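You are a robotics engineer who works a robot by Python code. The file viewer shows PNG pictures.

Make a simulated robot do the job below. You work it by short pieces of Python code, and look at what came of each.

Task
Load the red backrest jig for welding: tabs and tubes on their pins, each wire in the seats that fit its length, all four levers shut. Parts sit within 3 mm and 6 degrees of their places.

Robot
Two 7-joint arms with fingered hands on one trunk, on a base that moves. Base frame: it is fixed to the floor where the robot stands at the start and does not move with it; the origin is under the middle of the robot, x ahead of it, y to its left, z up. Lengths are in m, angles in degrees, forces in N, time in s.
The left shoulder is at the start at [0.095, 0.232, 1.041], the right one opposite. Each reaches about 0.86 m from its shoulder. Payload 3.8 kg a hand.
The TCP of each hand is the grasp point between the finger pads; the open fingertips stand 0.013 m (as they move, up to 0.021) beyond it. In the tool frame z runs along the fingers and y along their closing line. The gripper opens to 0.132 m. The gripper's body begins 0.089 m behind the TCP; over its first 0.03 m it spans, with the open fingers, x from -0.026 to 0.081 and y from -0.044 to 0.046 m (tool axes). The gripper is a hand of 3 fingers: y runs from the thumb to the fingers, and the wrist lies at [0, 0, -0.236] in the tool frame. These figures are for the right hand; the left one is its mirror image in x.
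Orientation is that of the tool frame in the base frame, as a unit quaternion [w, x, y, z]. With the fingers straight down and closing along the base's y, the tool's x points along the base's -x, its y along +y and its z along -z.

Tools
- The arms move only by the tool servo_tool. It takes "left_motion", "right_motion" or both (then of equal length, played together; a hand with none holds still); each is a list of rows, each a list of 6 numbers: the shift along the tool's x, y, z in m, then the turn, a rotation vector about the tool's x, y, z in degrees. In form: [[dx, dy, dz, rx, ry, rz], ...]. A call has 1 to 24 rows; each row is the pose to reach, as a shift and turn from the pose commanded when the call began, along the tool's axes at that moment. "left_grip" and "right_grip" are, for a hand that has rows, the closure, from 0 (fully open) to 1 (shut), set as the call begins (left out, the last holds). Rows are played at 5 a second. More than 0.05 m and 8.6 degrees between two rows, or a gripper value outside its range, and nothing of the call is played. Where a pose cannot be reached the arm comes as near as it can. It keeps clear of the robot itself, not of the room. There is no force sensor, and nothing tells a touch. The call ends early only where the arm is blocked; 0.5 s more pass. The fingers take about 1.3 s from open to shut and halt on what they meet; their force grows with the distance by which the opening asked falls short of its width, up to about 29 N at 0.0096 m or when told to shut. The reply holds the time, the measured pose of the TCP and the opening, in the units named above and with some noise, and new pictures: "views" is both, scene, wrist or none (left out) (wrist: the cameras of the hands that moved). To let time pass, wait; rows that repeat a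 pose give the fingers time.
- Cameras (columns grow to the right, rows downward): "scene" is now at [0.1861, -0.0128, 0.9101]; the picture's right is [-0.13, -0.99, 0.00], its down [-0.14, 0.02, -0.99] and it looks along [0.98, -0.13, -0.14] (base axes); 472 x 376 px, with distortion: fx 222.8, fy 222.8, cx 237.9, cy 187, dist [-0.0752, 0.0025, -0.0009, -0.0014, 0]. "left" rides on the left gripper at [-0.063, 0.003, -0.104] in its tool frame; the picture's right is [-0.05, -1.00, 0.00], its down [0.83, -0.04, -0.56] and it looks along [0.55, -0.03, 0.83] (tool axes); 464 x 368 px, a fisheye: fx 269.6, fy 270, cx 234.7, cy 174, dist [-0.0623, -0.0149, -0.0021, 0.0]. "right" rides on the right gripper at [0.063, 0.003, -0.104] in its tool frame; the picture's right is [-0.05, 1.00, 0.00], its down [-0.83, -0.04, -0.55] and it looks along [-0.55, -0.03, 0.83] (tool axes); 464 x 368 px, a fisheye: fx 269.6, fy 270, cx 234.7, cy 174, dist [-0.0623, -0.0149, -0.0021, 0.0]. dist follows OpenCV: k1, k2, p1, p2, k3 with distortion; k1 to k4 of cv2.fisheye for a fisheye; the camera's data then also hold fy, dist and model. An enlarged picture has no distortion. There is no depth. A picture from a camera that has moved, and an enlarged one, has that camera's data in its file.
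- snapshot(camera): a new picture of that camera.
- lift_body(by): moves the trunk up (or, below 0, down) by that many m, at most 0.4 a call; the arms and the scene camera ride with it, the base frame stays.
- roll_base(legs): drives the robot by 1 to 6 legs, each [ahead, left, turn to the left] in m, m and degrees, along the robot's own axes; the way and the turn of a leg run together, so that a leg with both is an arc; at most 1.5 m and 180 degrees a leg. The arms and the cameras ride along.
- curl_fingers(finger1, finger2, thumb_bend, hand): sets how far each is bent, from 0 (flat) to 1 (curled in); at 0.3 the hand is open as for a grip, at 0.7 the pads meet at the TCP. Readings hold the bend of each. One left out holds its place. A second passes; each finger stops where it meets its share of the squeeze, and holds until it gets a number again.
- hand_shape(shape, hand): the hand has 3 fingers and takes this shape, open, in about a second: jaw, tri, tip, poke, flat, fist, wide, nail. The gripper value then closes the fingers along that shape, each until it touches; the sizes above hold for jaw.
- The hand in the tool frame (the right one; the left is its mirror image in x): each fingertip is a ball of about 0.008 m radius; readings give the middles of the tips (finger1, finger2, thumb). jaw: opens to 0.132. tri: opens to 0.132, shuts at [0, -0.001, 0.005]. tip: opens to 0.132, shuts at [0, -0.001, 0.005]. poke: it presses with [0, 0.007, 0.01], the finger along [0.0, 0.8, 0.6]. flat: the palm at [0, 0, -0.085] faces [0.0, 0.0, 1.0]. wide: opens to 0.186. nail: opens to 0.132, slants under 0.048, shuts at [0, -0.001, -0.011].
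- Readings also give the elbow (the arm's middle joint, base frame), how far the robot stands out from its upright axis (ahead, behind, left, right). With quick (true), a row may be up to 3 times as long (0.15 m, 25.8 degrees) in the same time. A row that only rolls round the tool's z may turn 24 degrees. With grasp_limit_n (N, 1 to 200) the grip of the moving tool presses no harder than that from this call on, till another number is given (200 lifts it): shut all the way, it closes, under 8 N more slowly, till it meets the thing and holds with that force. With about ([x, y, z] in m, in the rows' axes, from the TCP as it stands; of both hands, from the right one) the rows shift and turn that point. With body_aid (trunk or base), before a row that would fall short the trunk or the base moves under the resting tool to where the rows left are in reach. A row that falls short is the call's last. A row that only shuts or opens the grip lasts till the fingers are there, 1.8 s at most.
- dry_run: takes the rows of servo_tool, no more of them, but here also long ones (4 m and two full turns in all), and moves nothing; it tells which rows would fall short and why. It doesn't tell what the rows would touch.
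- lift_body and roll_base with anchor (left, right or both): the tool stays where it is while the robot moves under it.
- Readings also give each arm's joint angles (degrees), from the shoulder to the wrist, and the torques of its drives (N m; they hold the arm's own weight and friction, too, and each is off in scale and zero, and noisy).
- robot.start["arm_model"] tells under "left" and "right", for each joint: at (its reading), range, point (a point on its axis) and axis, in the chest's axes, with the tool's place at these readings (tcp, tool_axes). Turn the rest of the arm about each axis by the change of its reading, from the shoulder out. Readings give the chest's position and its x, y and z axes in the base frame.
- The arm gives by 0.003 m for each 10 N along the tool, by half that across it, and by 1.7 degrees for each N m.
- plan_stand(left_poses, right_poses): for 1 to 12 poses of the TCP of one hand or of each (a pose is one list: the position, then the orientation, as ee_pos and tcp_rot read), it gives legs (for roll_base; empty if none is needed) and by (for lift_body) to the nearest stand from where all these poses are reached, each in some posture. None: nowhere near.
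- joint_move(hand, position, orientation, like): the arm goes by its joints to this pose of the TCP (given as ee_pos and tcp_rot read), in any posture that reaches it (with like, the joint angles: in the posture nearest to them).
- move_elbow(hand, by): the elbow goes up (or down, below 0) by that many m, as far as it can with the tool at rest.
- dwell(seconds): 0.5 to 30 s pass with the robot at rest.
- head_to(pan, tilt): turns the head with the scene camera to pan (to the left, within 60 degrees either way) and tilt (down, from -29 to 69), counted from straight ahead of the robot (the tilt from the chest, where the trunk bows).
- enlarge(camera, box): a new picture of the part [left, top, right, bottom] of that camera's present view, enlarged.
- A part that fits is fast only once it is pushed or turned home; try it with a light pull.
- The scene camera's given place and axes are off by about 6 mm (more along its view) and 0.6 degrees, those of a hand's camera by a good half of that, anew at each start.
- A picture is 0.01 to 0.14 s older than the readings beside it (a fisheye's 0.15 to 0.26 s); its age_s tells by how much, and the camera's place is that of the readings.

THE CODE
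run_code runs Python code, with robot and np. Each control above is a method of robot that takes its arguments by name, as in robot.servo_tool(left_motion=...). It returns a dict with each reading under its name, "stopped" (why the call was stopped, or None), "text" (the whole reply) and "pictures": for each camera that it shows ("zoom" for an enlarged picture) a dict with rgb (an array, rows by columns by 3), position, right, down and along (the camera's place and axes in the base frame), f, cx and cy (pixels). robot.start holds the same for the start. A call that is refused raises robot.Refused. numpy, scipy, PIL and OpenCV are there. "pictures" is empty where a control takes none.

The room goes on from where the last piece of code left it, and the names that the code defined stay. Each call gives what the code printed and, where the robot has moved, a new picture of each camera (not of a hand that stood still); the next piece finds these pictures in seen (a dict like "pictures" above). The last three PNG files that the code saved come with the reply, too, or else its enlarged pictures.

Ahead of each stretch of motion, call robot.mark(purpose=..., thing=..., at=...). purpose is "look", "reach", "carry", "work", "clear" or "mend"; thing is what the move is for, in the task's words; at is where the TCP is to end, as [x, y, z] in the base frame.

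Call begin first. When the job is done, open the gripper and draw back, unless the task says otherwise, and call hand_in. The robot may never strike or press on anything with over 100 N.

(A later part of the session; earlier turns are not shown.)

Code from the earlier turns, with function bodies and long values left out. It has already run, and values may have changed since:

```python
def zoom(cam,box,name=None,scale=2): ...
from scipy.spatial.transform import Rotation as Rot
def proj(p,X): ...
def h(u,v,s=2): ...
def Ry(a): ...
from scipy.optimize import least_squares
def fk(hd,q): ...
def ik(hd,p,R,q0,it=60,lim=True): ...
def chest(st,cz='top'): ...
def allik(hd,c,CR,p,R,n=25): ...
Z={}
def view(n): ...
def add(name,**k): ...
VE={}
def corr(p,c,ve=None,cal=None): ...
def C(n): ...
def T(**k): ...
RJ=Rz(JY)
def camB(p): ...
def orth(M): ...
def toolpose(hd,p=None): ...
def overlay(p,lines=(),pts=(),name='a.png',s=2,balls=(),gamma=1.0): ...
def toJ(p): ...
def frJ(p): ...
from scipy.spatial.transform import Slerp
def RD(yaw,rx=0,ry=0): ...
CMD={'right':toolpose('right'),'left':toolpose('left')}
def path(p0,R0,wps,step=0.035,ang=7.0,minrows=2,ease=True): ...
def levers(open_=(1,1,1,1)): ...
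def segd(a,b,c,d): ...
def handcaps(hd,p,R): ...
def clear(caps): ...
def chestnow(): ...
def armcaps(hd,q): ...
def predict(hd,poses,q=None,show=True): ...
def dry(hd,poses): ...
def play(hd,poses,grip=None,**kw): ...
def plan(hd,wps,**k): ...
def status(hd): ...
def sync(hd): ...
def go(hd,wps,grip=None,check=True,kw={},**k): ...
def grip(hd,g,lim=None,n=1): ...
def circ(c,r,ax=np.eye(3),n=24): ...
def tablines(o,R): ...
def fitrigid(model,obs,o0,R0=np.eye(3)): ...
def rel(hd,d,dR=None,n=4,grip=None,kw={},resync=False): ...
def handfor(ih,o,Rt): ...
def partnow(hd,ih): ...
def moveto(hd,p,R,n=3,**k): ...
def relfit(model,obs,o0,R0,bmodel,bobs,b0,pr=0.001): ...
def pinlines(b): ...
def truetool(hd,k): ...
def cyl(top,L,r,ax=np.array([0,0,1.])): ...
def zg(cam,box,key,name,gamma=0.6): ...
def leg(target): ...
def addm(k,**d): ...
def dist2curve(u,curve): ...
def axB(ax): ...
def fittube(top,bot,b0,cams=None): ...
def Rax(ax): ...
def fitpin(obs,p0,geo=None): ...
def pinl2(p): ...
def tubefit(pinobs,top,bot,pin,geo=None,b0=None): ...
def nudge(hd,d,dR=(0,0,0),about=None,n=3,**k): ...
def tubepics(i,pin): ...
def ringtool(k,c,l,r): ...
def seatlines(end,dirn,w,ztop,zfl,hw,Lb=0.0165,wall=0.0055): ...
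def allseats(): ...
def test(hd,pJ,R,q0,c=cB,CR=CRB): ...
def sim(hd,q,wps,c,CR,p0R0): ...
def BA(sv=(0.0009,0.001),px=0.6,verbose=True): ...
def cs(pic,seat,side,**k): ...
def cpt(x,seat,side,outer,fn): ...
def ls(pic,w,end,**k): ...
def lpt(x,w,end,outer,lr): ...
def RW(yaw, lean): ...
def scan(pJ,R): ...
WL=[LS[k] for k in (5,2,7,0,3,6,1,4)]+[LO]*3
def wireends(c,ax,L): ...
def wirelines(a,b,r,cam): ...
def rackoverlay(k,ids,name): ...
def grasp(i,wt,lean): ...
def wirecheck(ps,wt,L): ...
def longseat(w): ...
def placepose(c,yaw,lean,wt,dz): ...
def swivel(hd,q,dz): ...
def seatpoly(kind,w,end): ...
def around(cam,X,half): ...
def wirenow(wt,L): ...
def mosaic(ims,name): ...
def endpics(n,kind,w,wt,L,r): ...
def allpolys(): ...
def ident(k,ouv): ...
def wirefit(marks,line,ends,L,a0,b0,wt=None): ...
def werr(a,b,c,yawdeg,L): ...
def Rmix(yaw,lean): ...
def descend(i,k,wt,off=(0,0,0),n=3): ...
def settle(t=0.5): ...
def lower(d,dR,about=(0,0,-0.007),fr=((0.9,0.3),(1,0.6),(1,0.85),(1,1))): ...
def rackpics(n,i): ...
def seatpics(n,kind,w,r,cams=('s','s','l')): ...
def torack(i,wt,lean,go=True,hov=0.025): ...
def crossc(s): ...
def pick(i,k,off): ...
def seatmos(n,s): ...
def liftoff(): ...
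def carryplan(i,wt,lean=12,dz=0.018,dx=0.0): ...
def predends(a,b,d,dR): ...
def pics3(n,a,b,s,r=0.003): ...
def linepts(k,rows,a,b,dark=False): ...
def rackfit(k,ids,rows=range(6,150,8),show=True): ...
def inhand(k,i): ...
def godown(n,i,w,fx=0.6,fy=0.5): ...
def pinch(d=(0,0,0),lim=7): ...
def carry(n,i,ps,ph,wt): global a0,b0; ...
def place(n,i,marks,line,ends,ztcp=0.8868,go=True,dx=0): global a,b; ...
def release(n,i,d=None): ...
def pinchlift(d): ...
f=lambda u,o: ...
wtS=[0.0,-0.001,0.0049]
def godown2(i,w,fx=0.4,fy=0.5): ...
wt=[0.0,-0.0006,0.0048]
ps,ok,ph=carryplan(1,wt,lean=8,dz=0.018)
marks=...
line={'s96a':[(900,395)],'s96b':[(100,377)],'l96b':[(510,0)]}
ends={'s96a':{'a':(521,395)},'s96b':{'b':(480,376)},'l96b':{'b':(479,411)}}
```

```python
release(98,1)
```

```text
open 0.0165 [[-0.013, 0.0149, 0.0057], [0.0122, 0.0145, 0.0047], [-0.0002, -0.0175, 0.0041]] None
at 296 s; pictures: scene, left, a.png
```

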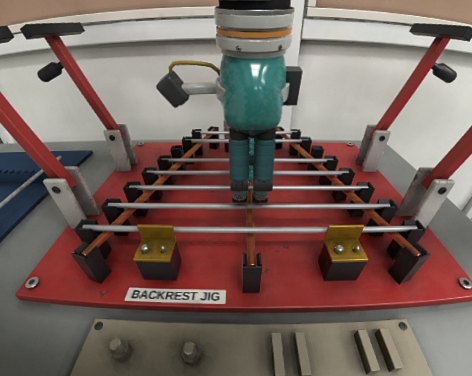

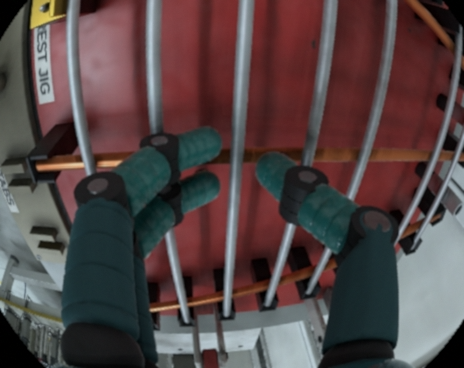

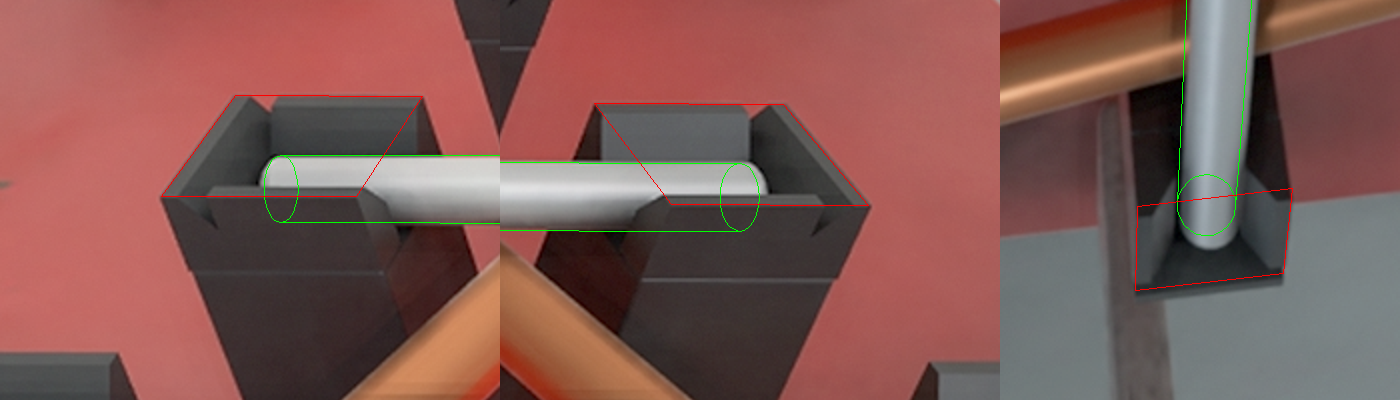

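```python
p0,R0=CMD['left']; pg,Rg=grasp(0,wtS,-20); up=(-R0[:,2]+np.array([0,0,1.]));up/=np.linalg.norm(up); P0=toJ(p0); G=toJ(pg)
sl=Slerp([0,1],Rot.from_matrix(np.array([R0,Rg]))); Ri=lambda f:sl(f).as_matrix()
wps=[(p0+up*0.02,R0),(p0+up*0.07,Ri(0.03)),(frJ([P0[0]*0.7,0.09,1.07]),Ri(0.35)),(frJ([-0.03,0.265,1.122]),Ri(0.7)),(frJ([G[0],0.395,1.095]),Ri(0.95)),(pg-Rg[:,2]*0.16,Rg),(pg-Rg[:,2]*0.025,Rg)]
ps=plan('left',wps,step=0.046,ang=8); ps[-1:]=[((ps[-2][0]*0.3+ps[-1][0]*0.7),ps[-1][1]),ps[-1]]; print(len(ps)); predict('left',ps+[(pg,Rg)]); dry('left',ps)
for p,R in ps[9:]+[(pg,Rg)]: print(toJ(p).round(3),round(clear(handcaps('left',p,R)),3))
```

```text
21
pred err 0.0001 armclear 0.090 handclear 0.026 q [  83.  107. -109.  111.  120.  -43.  -74.] elbowJ [-0.249  0.549  1.265]
21 rows: every row is in reach
[-0.029  0.232  1.12 ] 0.03
[-0.03   0.273  1.122] 0.026
[-0.033  0.319  1.118] 0.039
[-0.035  0.364  1.109] 0.059
[-0.037  0.394  1.096] 0.077
[-0.037  0.41   1.064] 0.08
[-0.037  0.419  1.017] 0.067
[-0.037  0.417  0.977] 0.06
[-0.037  0.406  0.938] 0.058
[-0.037  0.386  0.899] 0.053
[-0.037  0.377  0.887] 0.045
[-0.037  0.373  0.882] 0.042
[-0.037  0.365  0.858] 0.041
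at 296 s; pictures: scene
```

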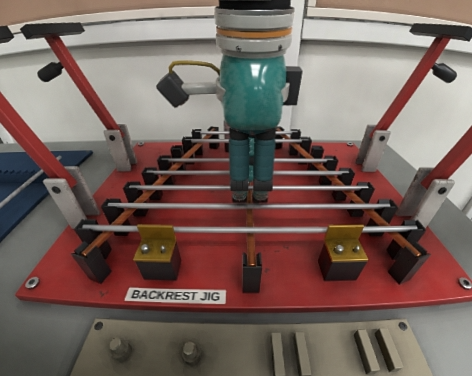

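```python
robot.mark(purpose='reach',thing='cross wire',at=list(pg)); play('left',ps); settle(); rackpics(99,0)
```

```text
["left joints allow a turn about the tool's z of: [90.0, -240.0]"]
left J mm [-38.1 374.2 880.7] err mm [-1.2  0.9 -1.2] deg [-0.17 -0.01  0.09] open 0.0162 q [81.0, 109.3, -104.6, 110.7, 121.4, -46.5, -75.2] elbowJ [-0.267  0.551  1.271] armclear 0.111 t 300.3
reported [ 1.2  0.3 29.4] by cmd [ 0.  -1.  29.9]
at 301 s; pictures: scene, left, a.png, b.png
```

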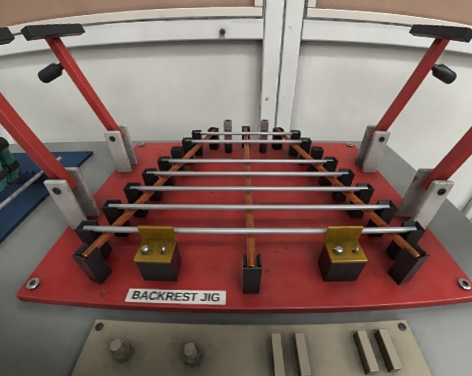

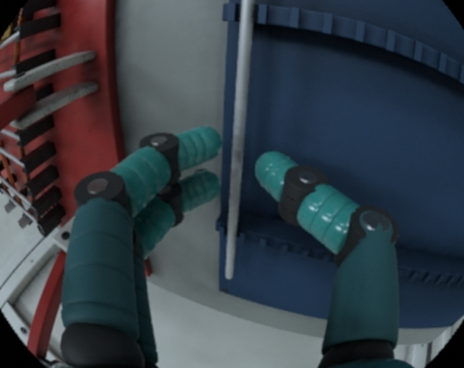

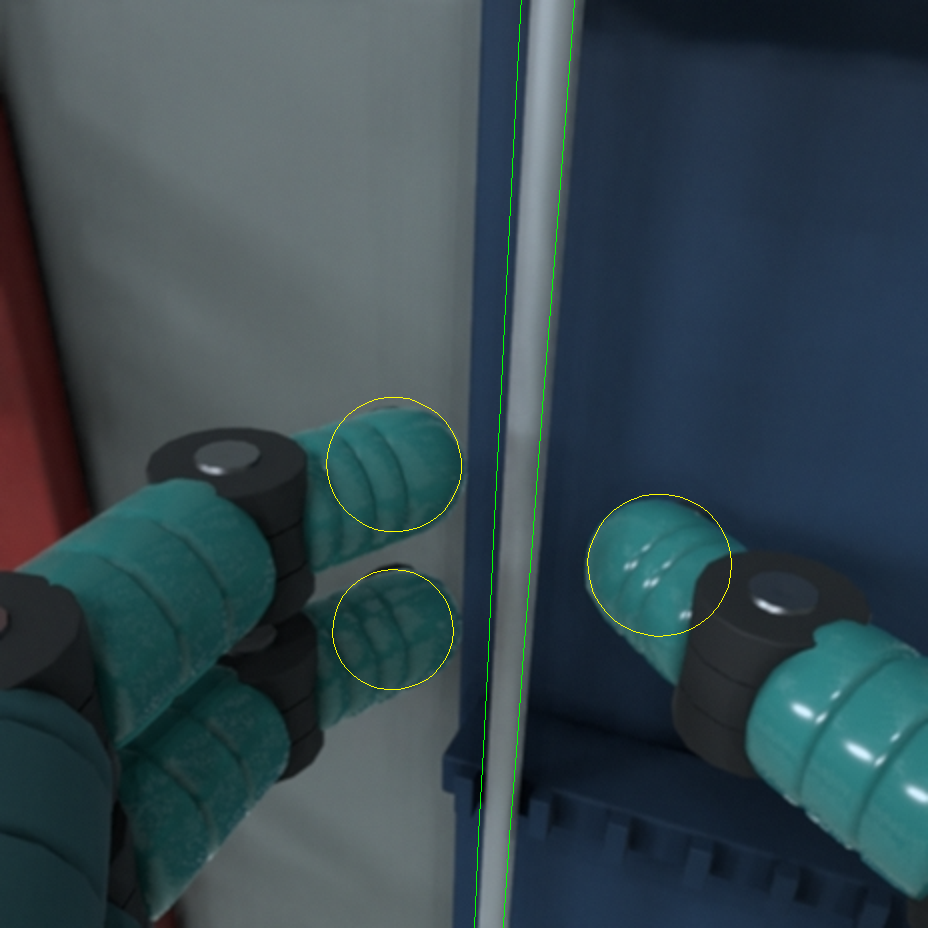

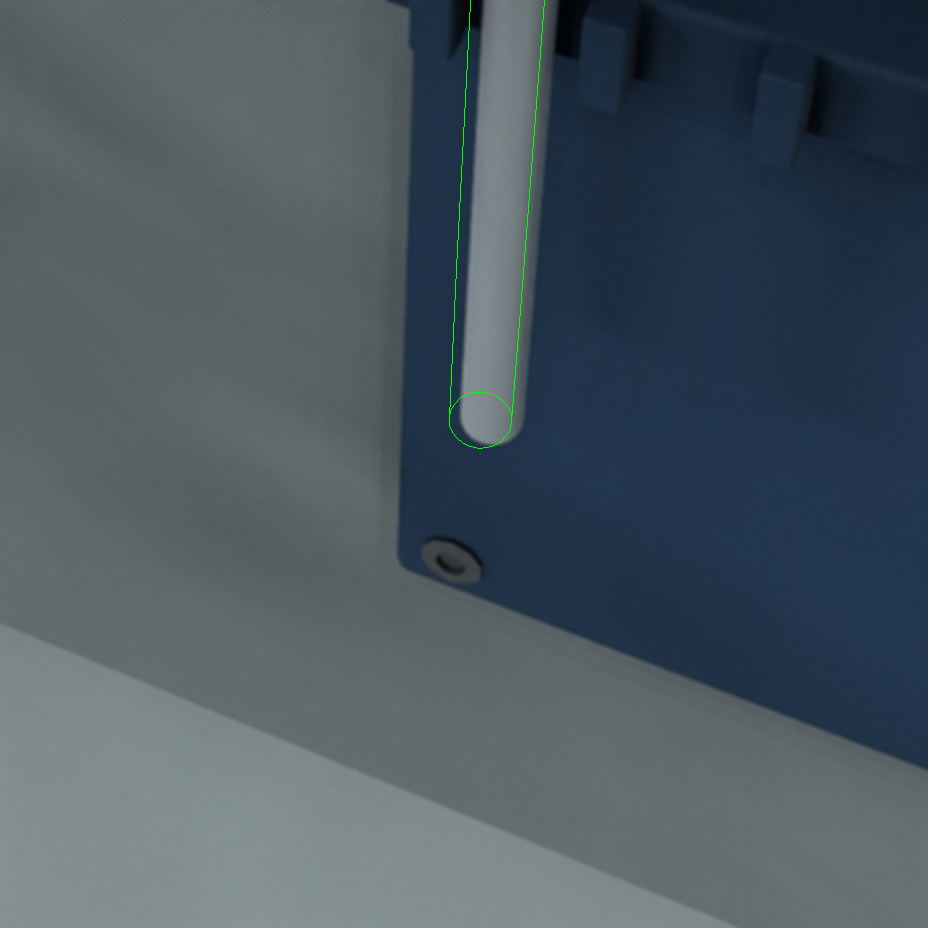

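```python
godown2(0,np.array([0.0008,-0.0007,0.0299])); im1=pinch((0,0,0))
p0,R0=CMD['left']; robot.mark(purpose='carry',thing='cross wire',at=list(p0+RJ@[0,0.012,0.04]))
play('left',[(p0+RJ@np.array(d),R0) for d in ([0,0,0.006],[0,0.003,0.018],[0,0.012,0.04])])
im2=overlay(zoom('left',[190,110,290,220]),name=None,gamma=0.8).resize((600,600)); mosaic([im1,im2],'a.png')
```

```text
["left joints allow a turn about the tool's z of: [90.0, -250.0]"]
left J mm [-36.5 367.3 857.5] err mm [ 0.1  2.7 -1. ] deg [-0.05 -0.04  0.09] open 0.0162 q [78.9, 106.1, -105.5, 110.0, 120.7, -42.6, -74.6] elbowJ [-0.246  0.549  1.262] armclear 0.093 t 301.9
["left joints allow a turn about the tool's z of: [90.0, -250.0]"]
left J mm [-36.4 367.3 857.8] err mm [ 0.2  2.7 -0.7] deg [-0.05 -0.05  0.1 ] open 0.002 q [78.9, 106.2, -105.4, 110.0, 120.6, -42.6, -74.6] elbowJ [-0.246  0.549  1.262] armclear 0.093 t 303.3
0.002 [[-0.0124, 0.0084, 0.0057], [0.0115, 0.0092, 0.0059], [0.0006, -0.0102, 0.0047]]
["left joints allow a turn about the tool's z of: [90.0, -240.0]"]
left J mm [-39.6 378.3 898.6] err mm [-3.   1.7  0.1] deg [-0.07 -0.13  0.17] open 0.0022 q [81.2, 111.4, -102.0, 111.5, 121.5, -49.4, -74.7] elbowJ [-0.273  0.557  1.275] armclear 0.120 t 304.8
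at 305 s; pictures: scene, left, a.png
```

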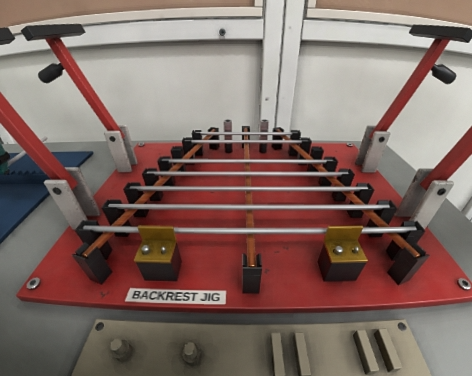

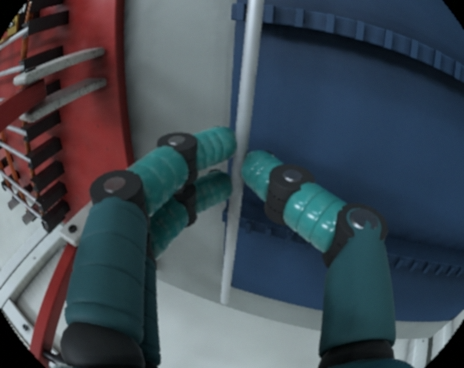

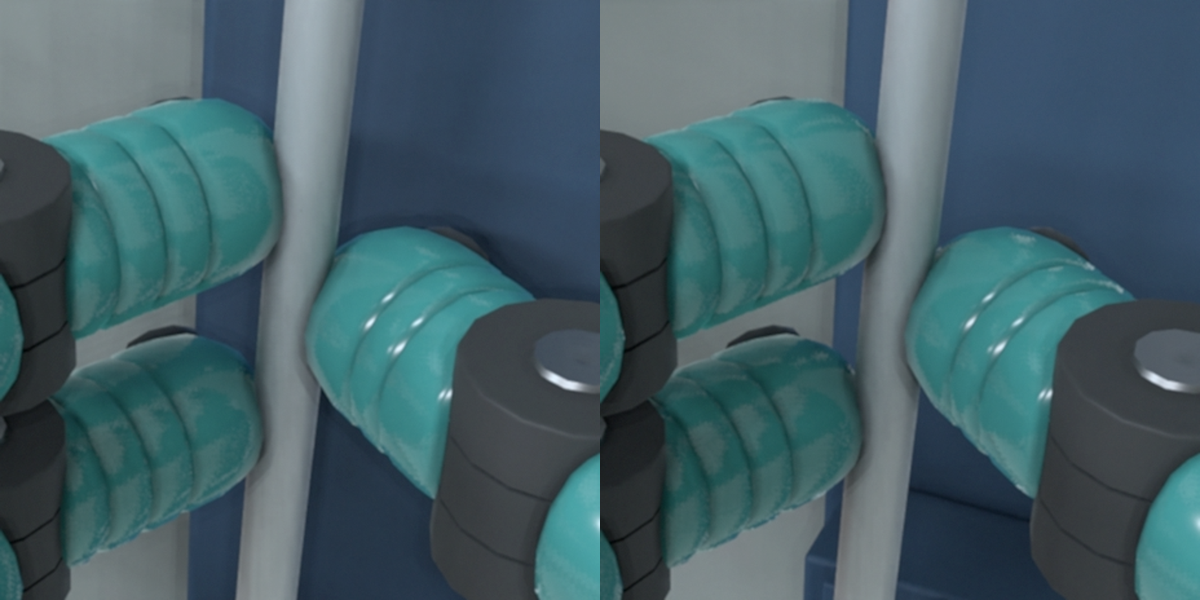

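```python
wt=[0.0,-0.0007,0.0055]; c=crossc(5); p0,R0=CMD['left']; P0=toJ(p0); ph,Rh=placepose(c,90,8,wt,0.019); x=c[0]
wps=[(frJ([P0[0],0.408,0.985]),R0),(frJ([-0.03,0.392,1.10]),RW(172,-10)),(frJ([-0.02+0.15*x,0.26,1.125]),RW(142,-2)),(frJ([0.6*x,0.06,1.10]),RW(108,5)),(ph+RJ@[-0.1*x,0,0.09],Rh),(ph,Rh)]
ps=path(p0,R0,wps,step=0.044,ang=8.0); ps[-1:]=[((ps[-2][0]*0.3+ps[-1][0]*0.7),ps[-1][1]),ps[-1]]
print(len(ps)); predict('left',ps); ok=dry('left',ps); wc=wirecheck(ps,wt,WL[0])
if ok and wc>0.02 and len(ps)<=24: carry(101,0,ps,ph,wt); Z['l101c']=zoom('left',[210,0,290,100])
```

```text
22
pred err 0.0002 armclear 0.063 handclear 0.030 q [ 92.  44. -83.  90.  83. -78. -98.] elbowJ [-0.056  0.283  1.194]
22 rows: every row is in reach
wire clear 0.043 at row 11, max y 0.535
["left joints allow a turn about the tool's z of: [70.0, -270.0]"]
left J mm [ 53.3   0.  903.4] err mm [-1.4  0.1  0.1] deg [-0.08  0.15  0.08] open 0.0031 q [94.0, 45.1, -85.9, 90.6, 85.0, -75.5, -97.2] elbowJ [-0.055  0.283  1.203] armclear 0.071 t 309.7
model ends [ 54.4 122.1 898.2] [  54.8 -122.   898.6]
at 310 s; pictures: scene, left, a.png, b.png, c.png
```

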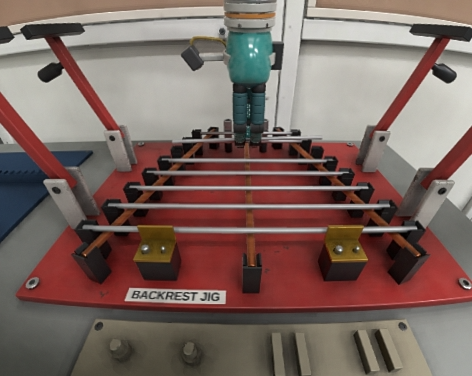

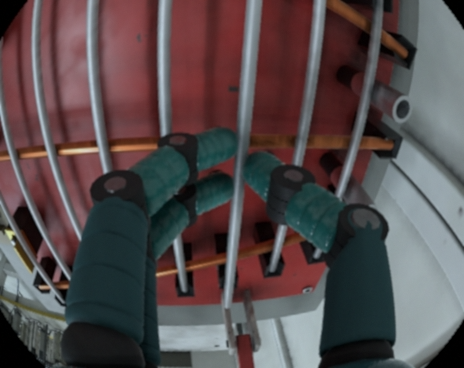

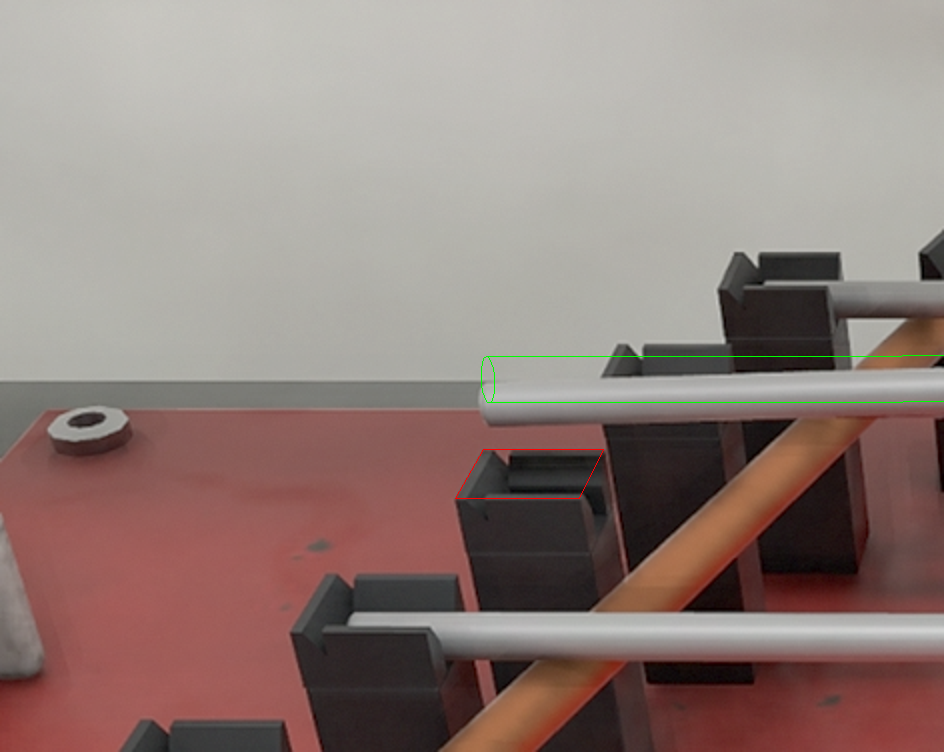

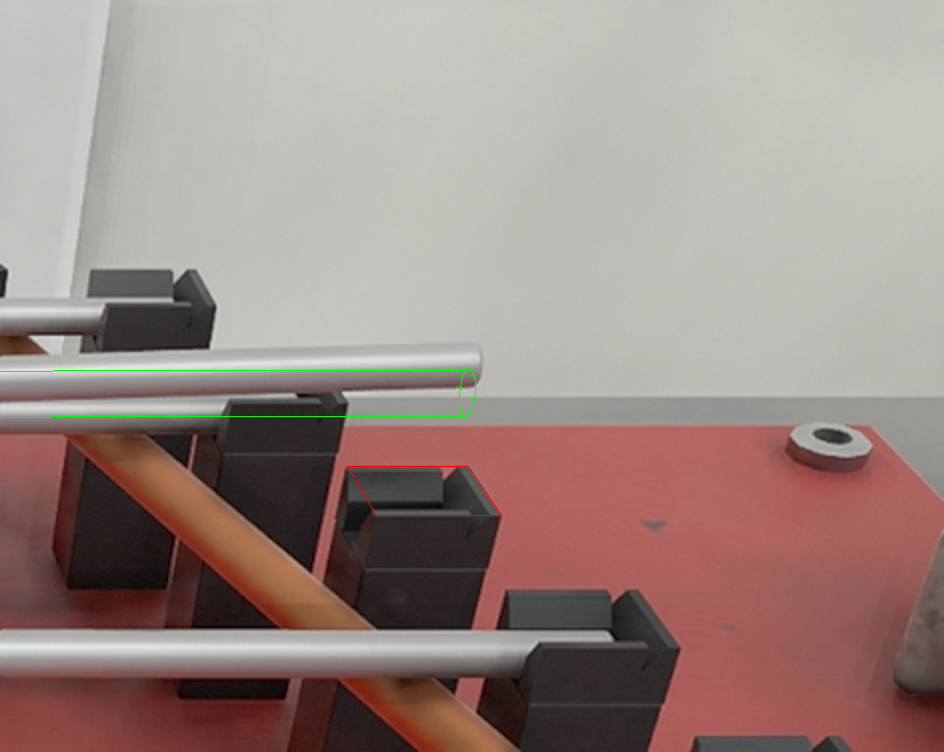

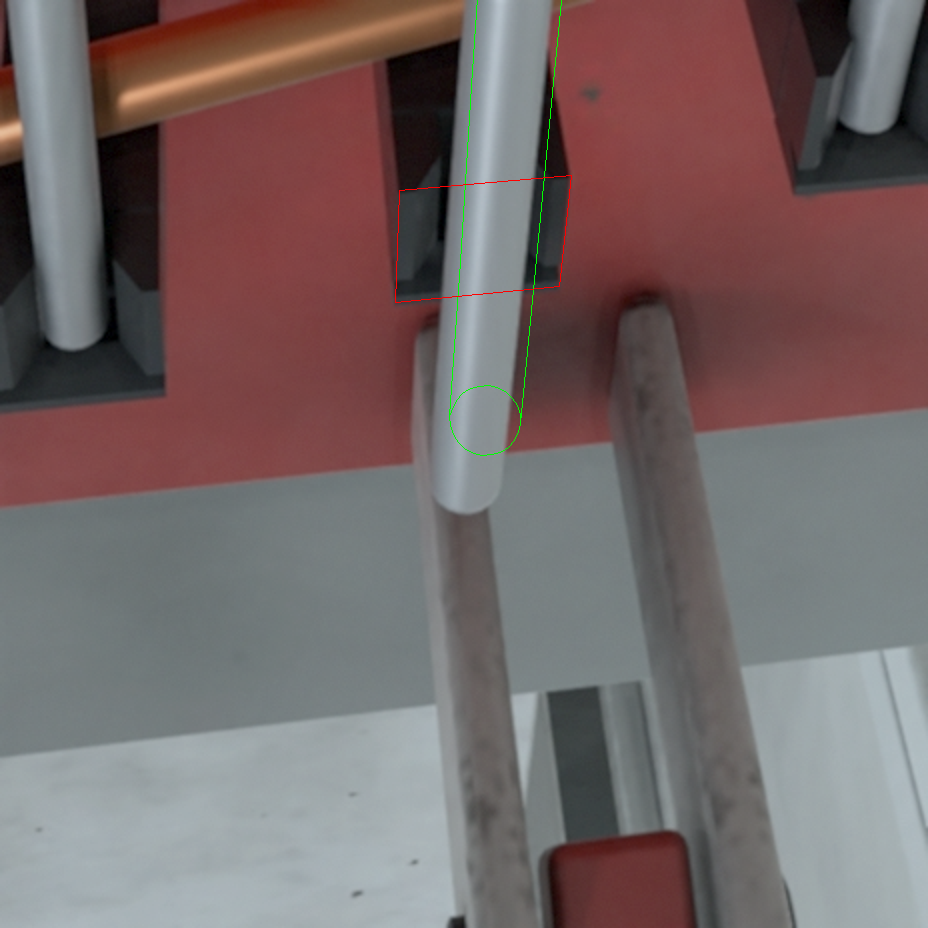

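```python
marks={'s101a':[((483,449),(484,451)),((455,498),(456,499)),((604,450),(604,451))],
 's101b':[((347,466),(347,468)),((469,466),(467,468)),((501,516),(500,516))],
 'l101b':[((396,302),(396,302)),((559,286),(559,286))]}
line={'s101a':[(800,394)],'s101b':[(180,373)],'l101b':[(509,0)]}
ends={'s101a':{'a':(489,404)},'s101b':{'b':(473,365)},'l101b':{'b':(466,479)}}
place(101,0,marks,line,ends,ztcp=0.8878)
```

```text
row 10 width 62 off px 5.3
row 200 width 56 off px 3.8
row 400 width 50 off px 2.0
l101 [-1.3 -0.2 -0.4] [-0.03  0.03  0.29] | s101 [-1.4 -0.   0.4] [-0.03 -0.01  0.04] | 
res [-0.1 -0.1 -0.1  0.2 -0.1 -0.1 -0.  -0.1  0.1 -0.1  0.2  0.3 -0.1 -0.1  0.2  0.2 -0.  -0.1  0.1  0.1 -0.  -0.2  0.1 -0.1 -0.1 -0.2 -0.  -0.1]
ends [ 55.8 123.  894.4] [  52.5 -120.9  904. ] sd [0.5 0.3 0.3] [0.22 0.15]
in hand [-1.2 -1.4  4.4] [ 0.86 -2.27] true-cmd [-2.6  0.   0.1]
centre err mm [-2.   1.  20.3] end errs [-0.3  0.9 15.5] [-3.7  1.1 25.1] fix rot [ 2.25 -0.    0.78]
move [  2.   -1.  -15.6]
["left joints allow a turn about the tool's z of: [70.0, -270.0]"]
left J mm [ 54.1  -1.  888.7] err mm [-2.6  0.3  1.1] deg [ 0.21  0.15 -0.13] open 0.0032 q [93.6, 42.3, -87.0, 87.6, 84.3, -76.5, -97.0] elbowJ [-0.053  0.267  1.193] armclear 0.065 t 311.5
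at 312 s; pictures: scene, left, a.png
```

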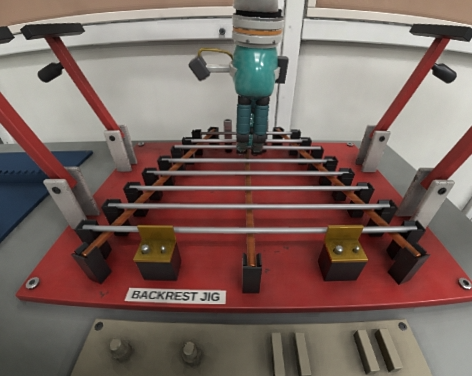

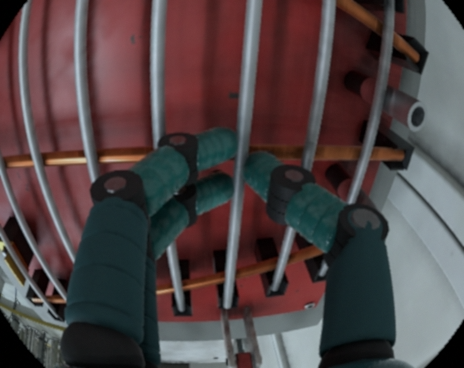

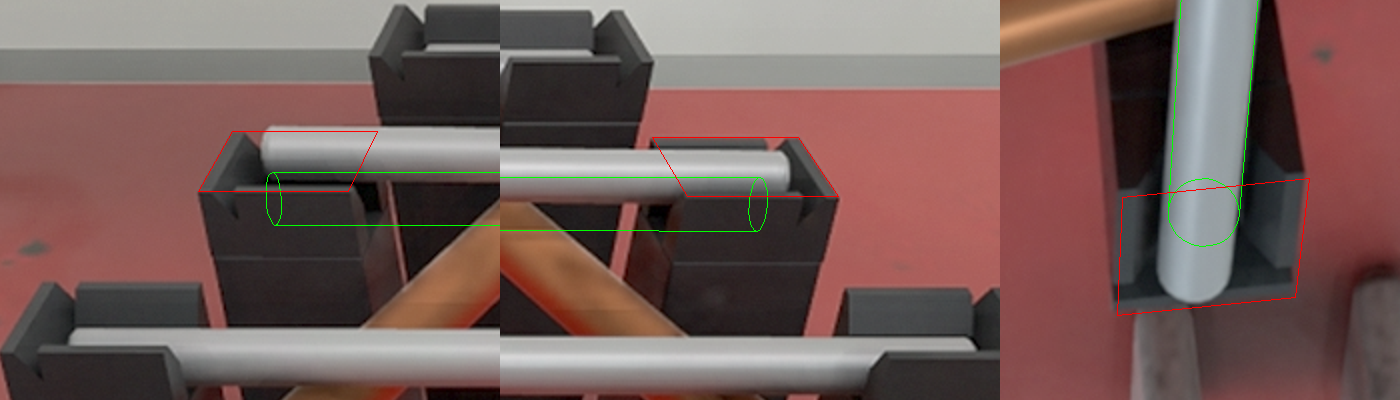

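```python
release(103,0)
```

```text
open 0.0159 [[-0.0117, 0.0151, 0.0051], [0.0118, 0.015, 0.0054], [-0.0007, -0.0163, 0.0035]] None
at 314 s; pictures: scene, left, a.png
```

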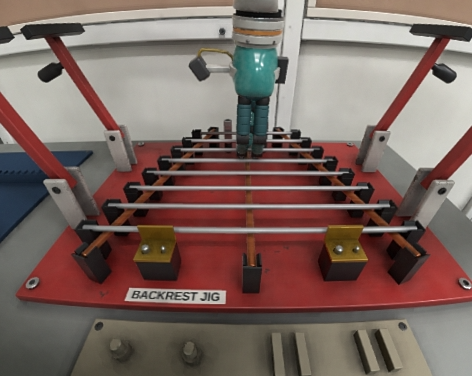

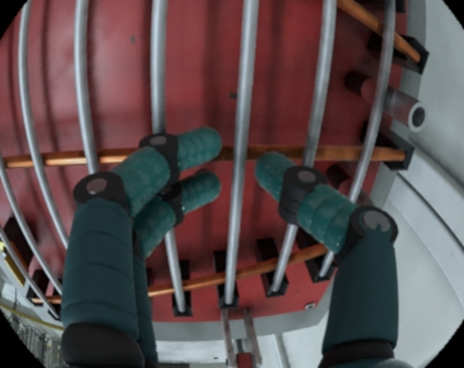

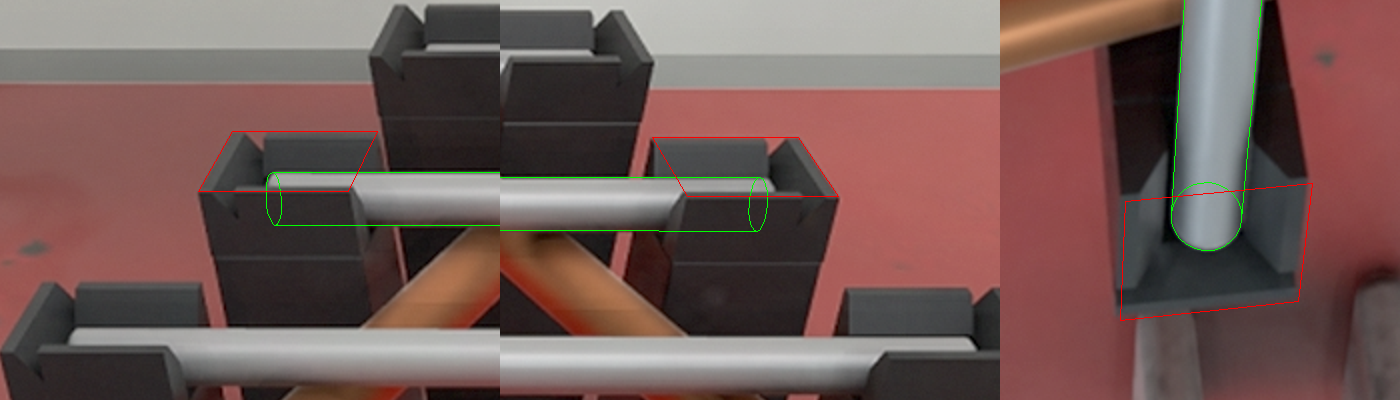

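```python
VE['s104']=VE['s101'].copy(); VE['r104']=VE['r85'].copy()
Z['s104a']=zoom('scene',[10,15,150,175]); Z['s104b']=zoom('scene',[350,15,472,175]); Z['r104a']=zoom('right',[360,40,464,260])
for k,nm in(('s104a','a.png'),('s104b','b.png'),('r104a','c.png')): overlay(C(k),[(np.array([a_,b_]),'cyan') for a_,b_,r_ in levers()],name=nm,gamma=0.8)
```

```text
at 314 s; pictures: a.png, b.png, c.png
```

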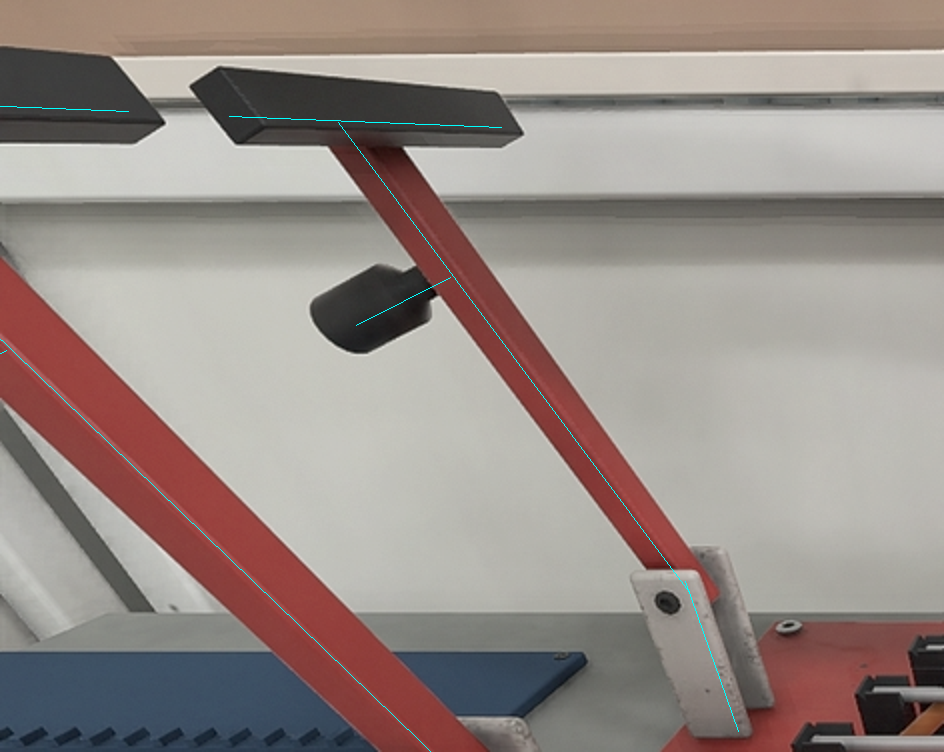

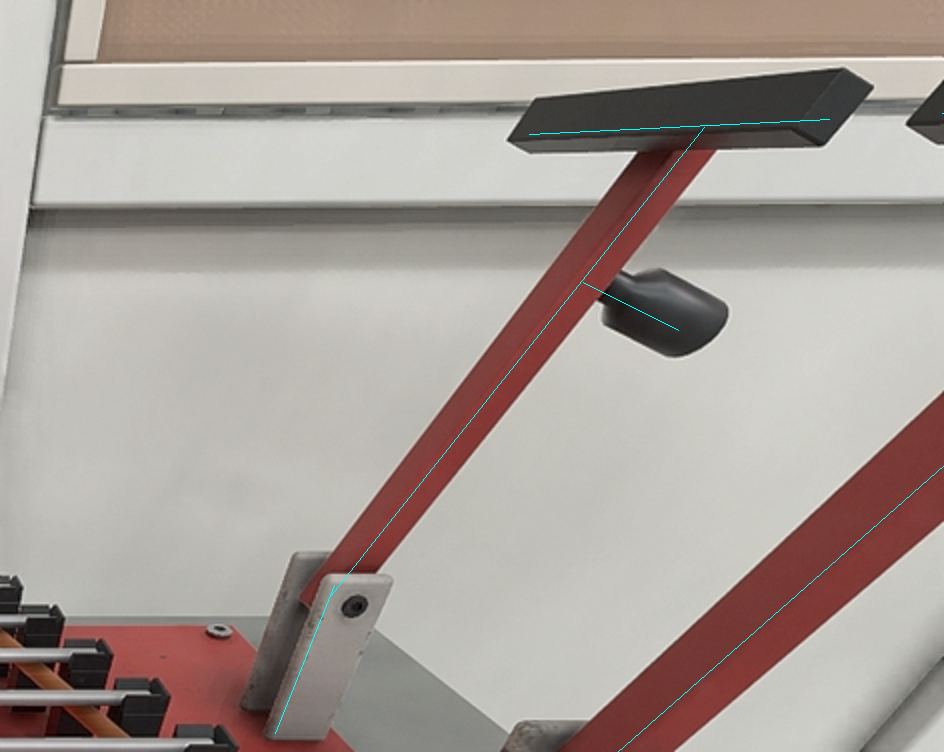

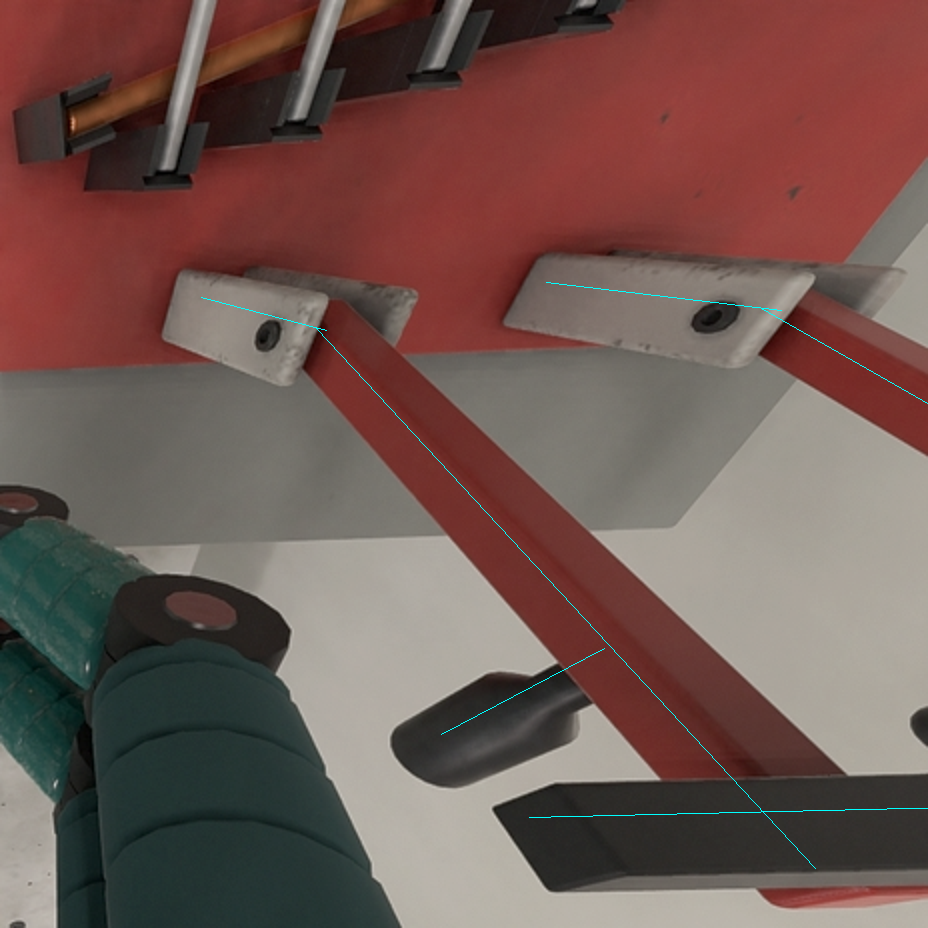

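```python
def lvpt(L,sx,sy,th,dx,r,n):
    t=np.radians(th); return frJ([L['xc']+sx*L['xl']+dx, L['yc']+sy*(L['yp']-r*np.cos(t)+n*np.sin(t)), L['zp']+r*np.sin(t)+n*np.cos(t)])
names=['xc','xl','yc','yp','zp','th','bx','rk','h1','r0','r1','n0','n1','hl']
x0=np.array([0.0018,0.0724,-0.0001,0.2255,0.902,110,0.017,0.125,0.055,0.155,0.178,-0.02,-0.008,0.058]); sd=np.array([0.0003,0.002,0.0003,0.005,0.005,5,0.004,0.01,0.01,0.02,0.02,0.02,0.02,0.01])
def obs(L):
    o=[]; P=lambda sx,sy,*v:lvpt(L,sx,sy,L['th'],*v); hl=L['hl']
    o+=[('s104a',P(1,1,-L['bx'],0,0),(667,602)),('s104b',P(1,-1,-L['bx'],0,0),(353,606)),('r104a',P(-1,-1,-L['bx'],0,0),(267,336)),('r104a',P(1,-1,-L['bx'],0,0),(715,317))]
    o+=[('s104a',P(1,1,0,L['rk'],L['h1']),(334,328)),('s104b',P(1,-1,0,L['rk'],L['h1']),(702,335)),('r104a',P(-1,-1,0,L['rk'],L['h1']),(424,756))]
    o+=[('s104a',P(1,1,-hl,L['r1'],L['n1']),(190,86)),('s104a',P(1,1,-hl,L['r1'],L['n0']),(220,67)),('s104a',P(1,1,-hl,L['r0'],L['n0']),(264,124)),('s104a',P(1,1,-hl,L['r0'],L['n1']),(236,143)),
        ('s104a',P(1,1,hl,L['r1'],L['n0']),(499,92)),('s104a',P(1,1,hl,L['r0'],L['n0']),(523,133)),('s104a',P(1,1,hl,L['r0'],L['n1']),(505,147)),
        ('s104a',P(-1,1,hl,L['r1'],L['n0']),(112,58)),('s104a',P(-1,1,hl,L['r0'],L['n0']),(165,122))]
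    o+=[('s104b',P(1,-1,-hl,L['r1'],L['n1']),(873,87)),('s104b',P(1,-1,-hl,L['r1'],L['n0']),(842,68)),('s104b',P(1,-1,-hl,L['r0'],L['n0']),(795,128)),('s104b',P(1,-1,-hl,L['r0'],L['n1']),(827,147)),
        ('s104b',P(1,-1,hl,L['r1'],L['n0']),(530,99)),('s104b',P(1,-1,hl,L['r0'],L['n0']),(507,140)),('s104b',P(1,-1,hl,L['r0'],L['n1']),(527,153)),('s104b',P(-1,-1,hl,L['r0'],L['n0']),(907,124))]
    o+=[('r104a',P(-1,-1,-hl,L['r0'],L['n0']),(494,806)),('r104a',P(-1,-1,-hl,L['r1'],L['n0']),(553,785))] if False else []
    return o
def res(x):
    L=dict(zip(names,x)); return np.r_[np.concatenate([proj(C(k),X)-h(*u) for k,X,u in obs(L)]),(x-x0)/sd]
s=least_squares(res,x0,x_scale=sd,loss='soft_l1'); LV=dict(zip(names,s.x)); print({k:round(float(v),4) for k,v in LV.items()}); print(s.fun[:-14].round(1))
def leverlines(sx,sy,th,cam):
    P=lambda *v:lvpt(LV,sx,sy,th,*v); L=LV; o=[]
    for dx in(-L['hl'],L['hl']): o.append((np.array([P(dx,r,n) for r,n in((L['r0'],L['n0']),(L['r1'],L['n0']),(L['r1'],L['n1']),(L['r0'],L['n1']),(L['r0'],L['n0']))]),'cyan'))
    for r in(L['r0'],L['r1']):
        for n in(L['n0'],L['n1']): o.append((np.array([P(-L['hl'],r,n),P(L['hl'],r,n)]),'cyan'))
    o+=wirelines(P(0,L['rk'],L['h1']-0.026),P(0,L['rk'],L['h1']),0.011,cam); o.append((np.array([P(0,0,0),P(0,L['r1'],0)]),'yellow')); return o
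for k,nm in(('s104a','a.png'),('s104b','b.png'),('r104a','c.png')):
    sy=1 if k=='s104a' else -1; overlay(C(k),leverlines(1,sy,LV['th'],C(k))+(leverlines(-1,sy,LV['th'],C(k))),name=nm,gamma=0.8)
```

```text
{'xc': 0.0017, 'xl': 0.0726, 'yc': -0.0002, 'yp': 0.2265, 'zp': 0.9017, 'th': 109.801, 'bx': 0.0177, 'rk': 0.1258, 'h1': 0.0567, 'r0': 0.1595, 'r1': 0.1723, 'n0': -0.0189, 'n1': -0.0078, 'hl': 0.0582}
[ 0.2  0.6  0.9  0.6  0.1  0.2  0.5 -0.2  0.5  0.1 -0.9 -1.2 -1.1  1.  -0.  -0.2 -0.2  0.   0.1  0.3 -0.5 -0.4 -0.2  0.2  0.9  0.1 -1.5 -0.6  0.1 -0.4  0.1
 -0.3 -0.1  0.6  0.6  1.  -0.3  0.2 -1.7 -0.7  2.   0.2 -0.5  0.2  0.8 -0.2 -0.9 -0.2]
at 314 s; pictures: a.png, b.png, c.png
```

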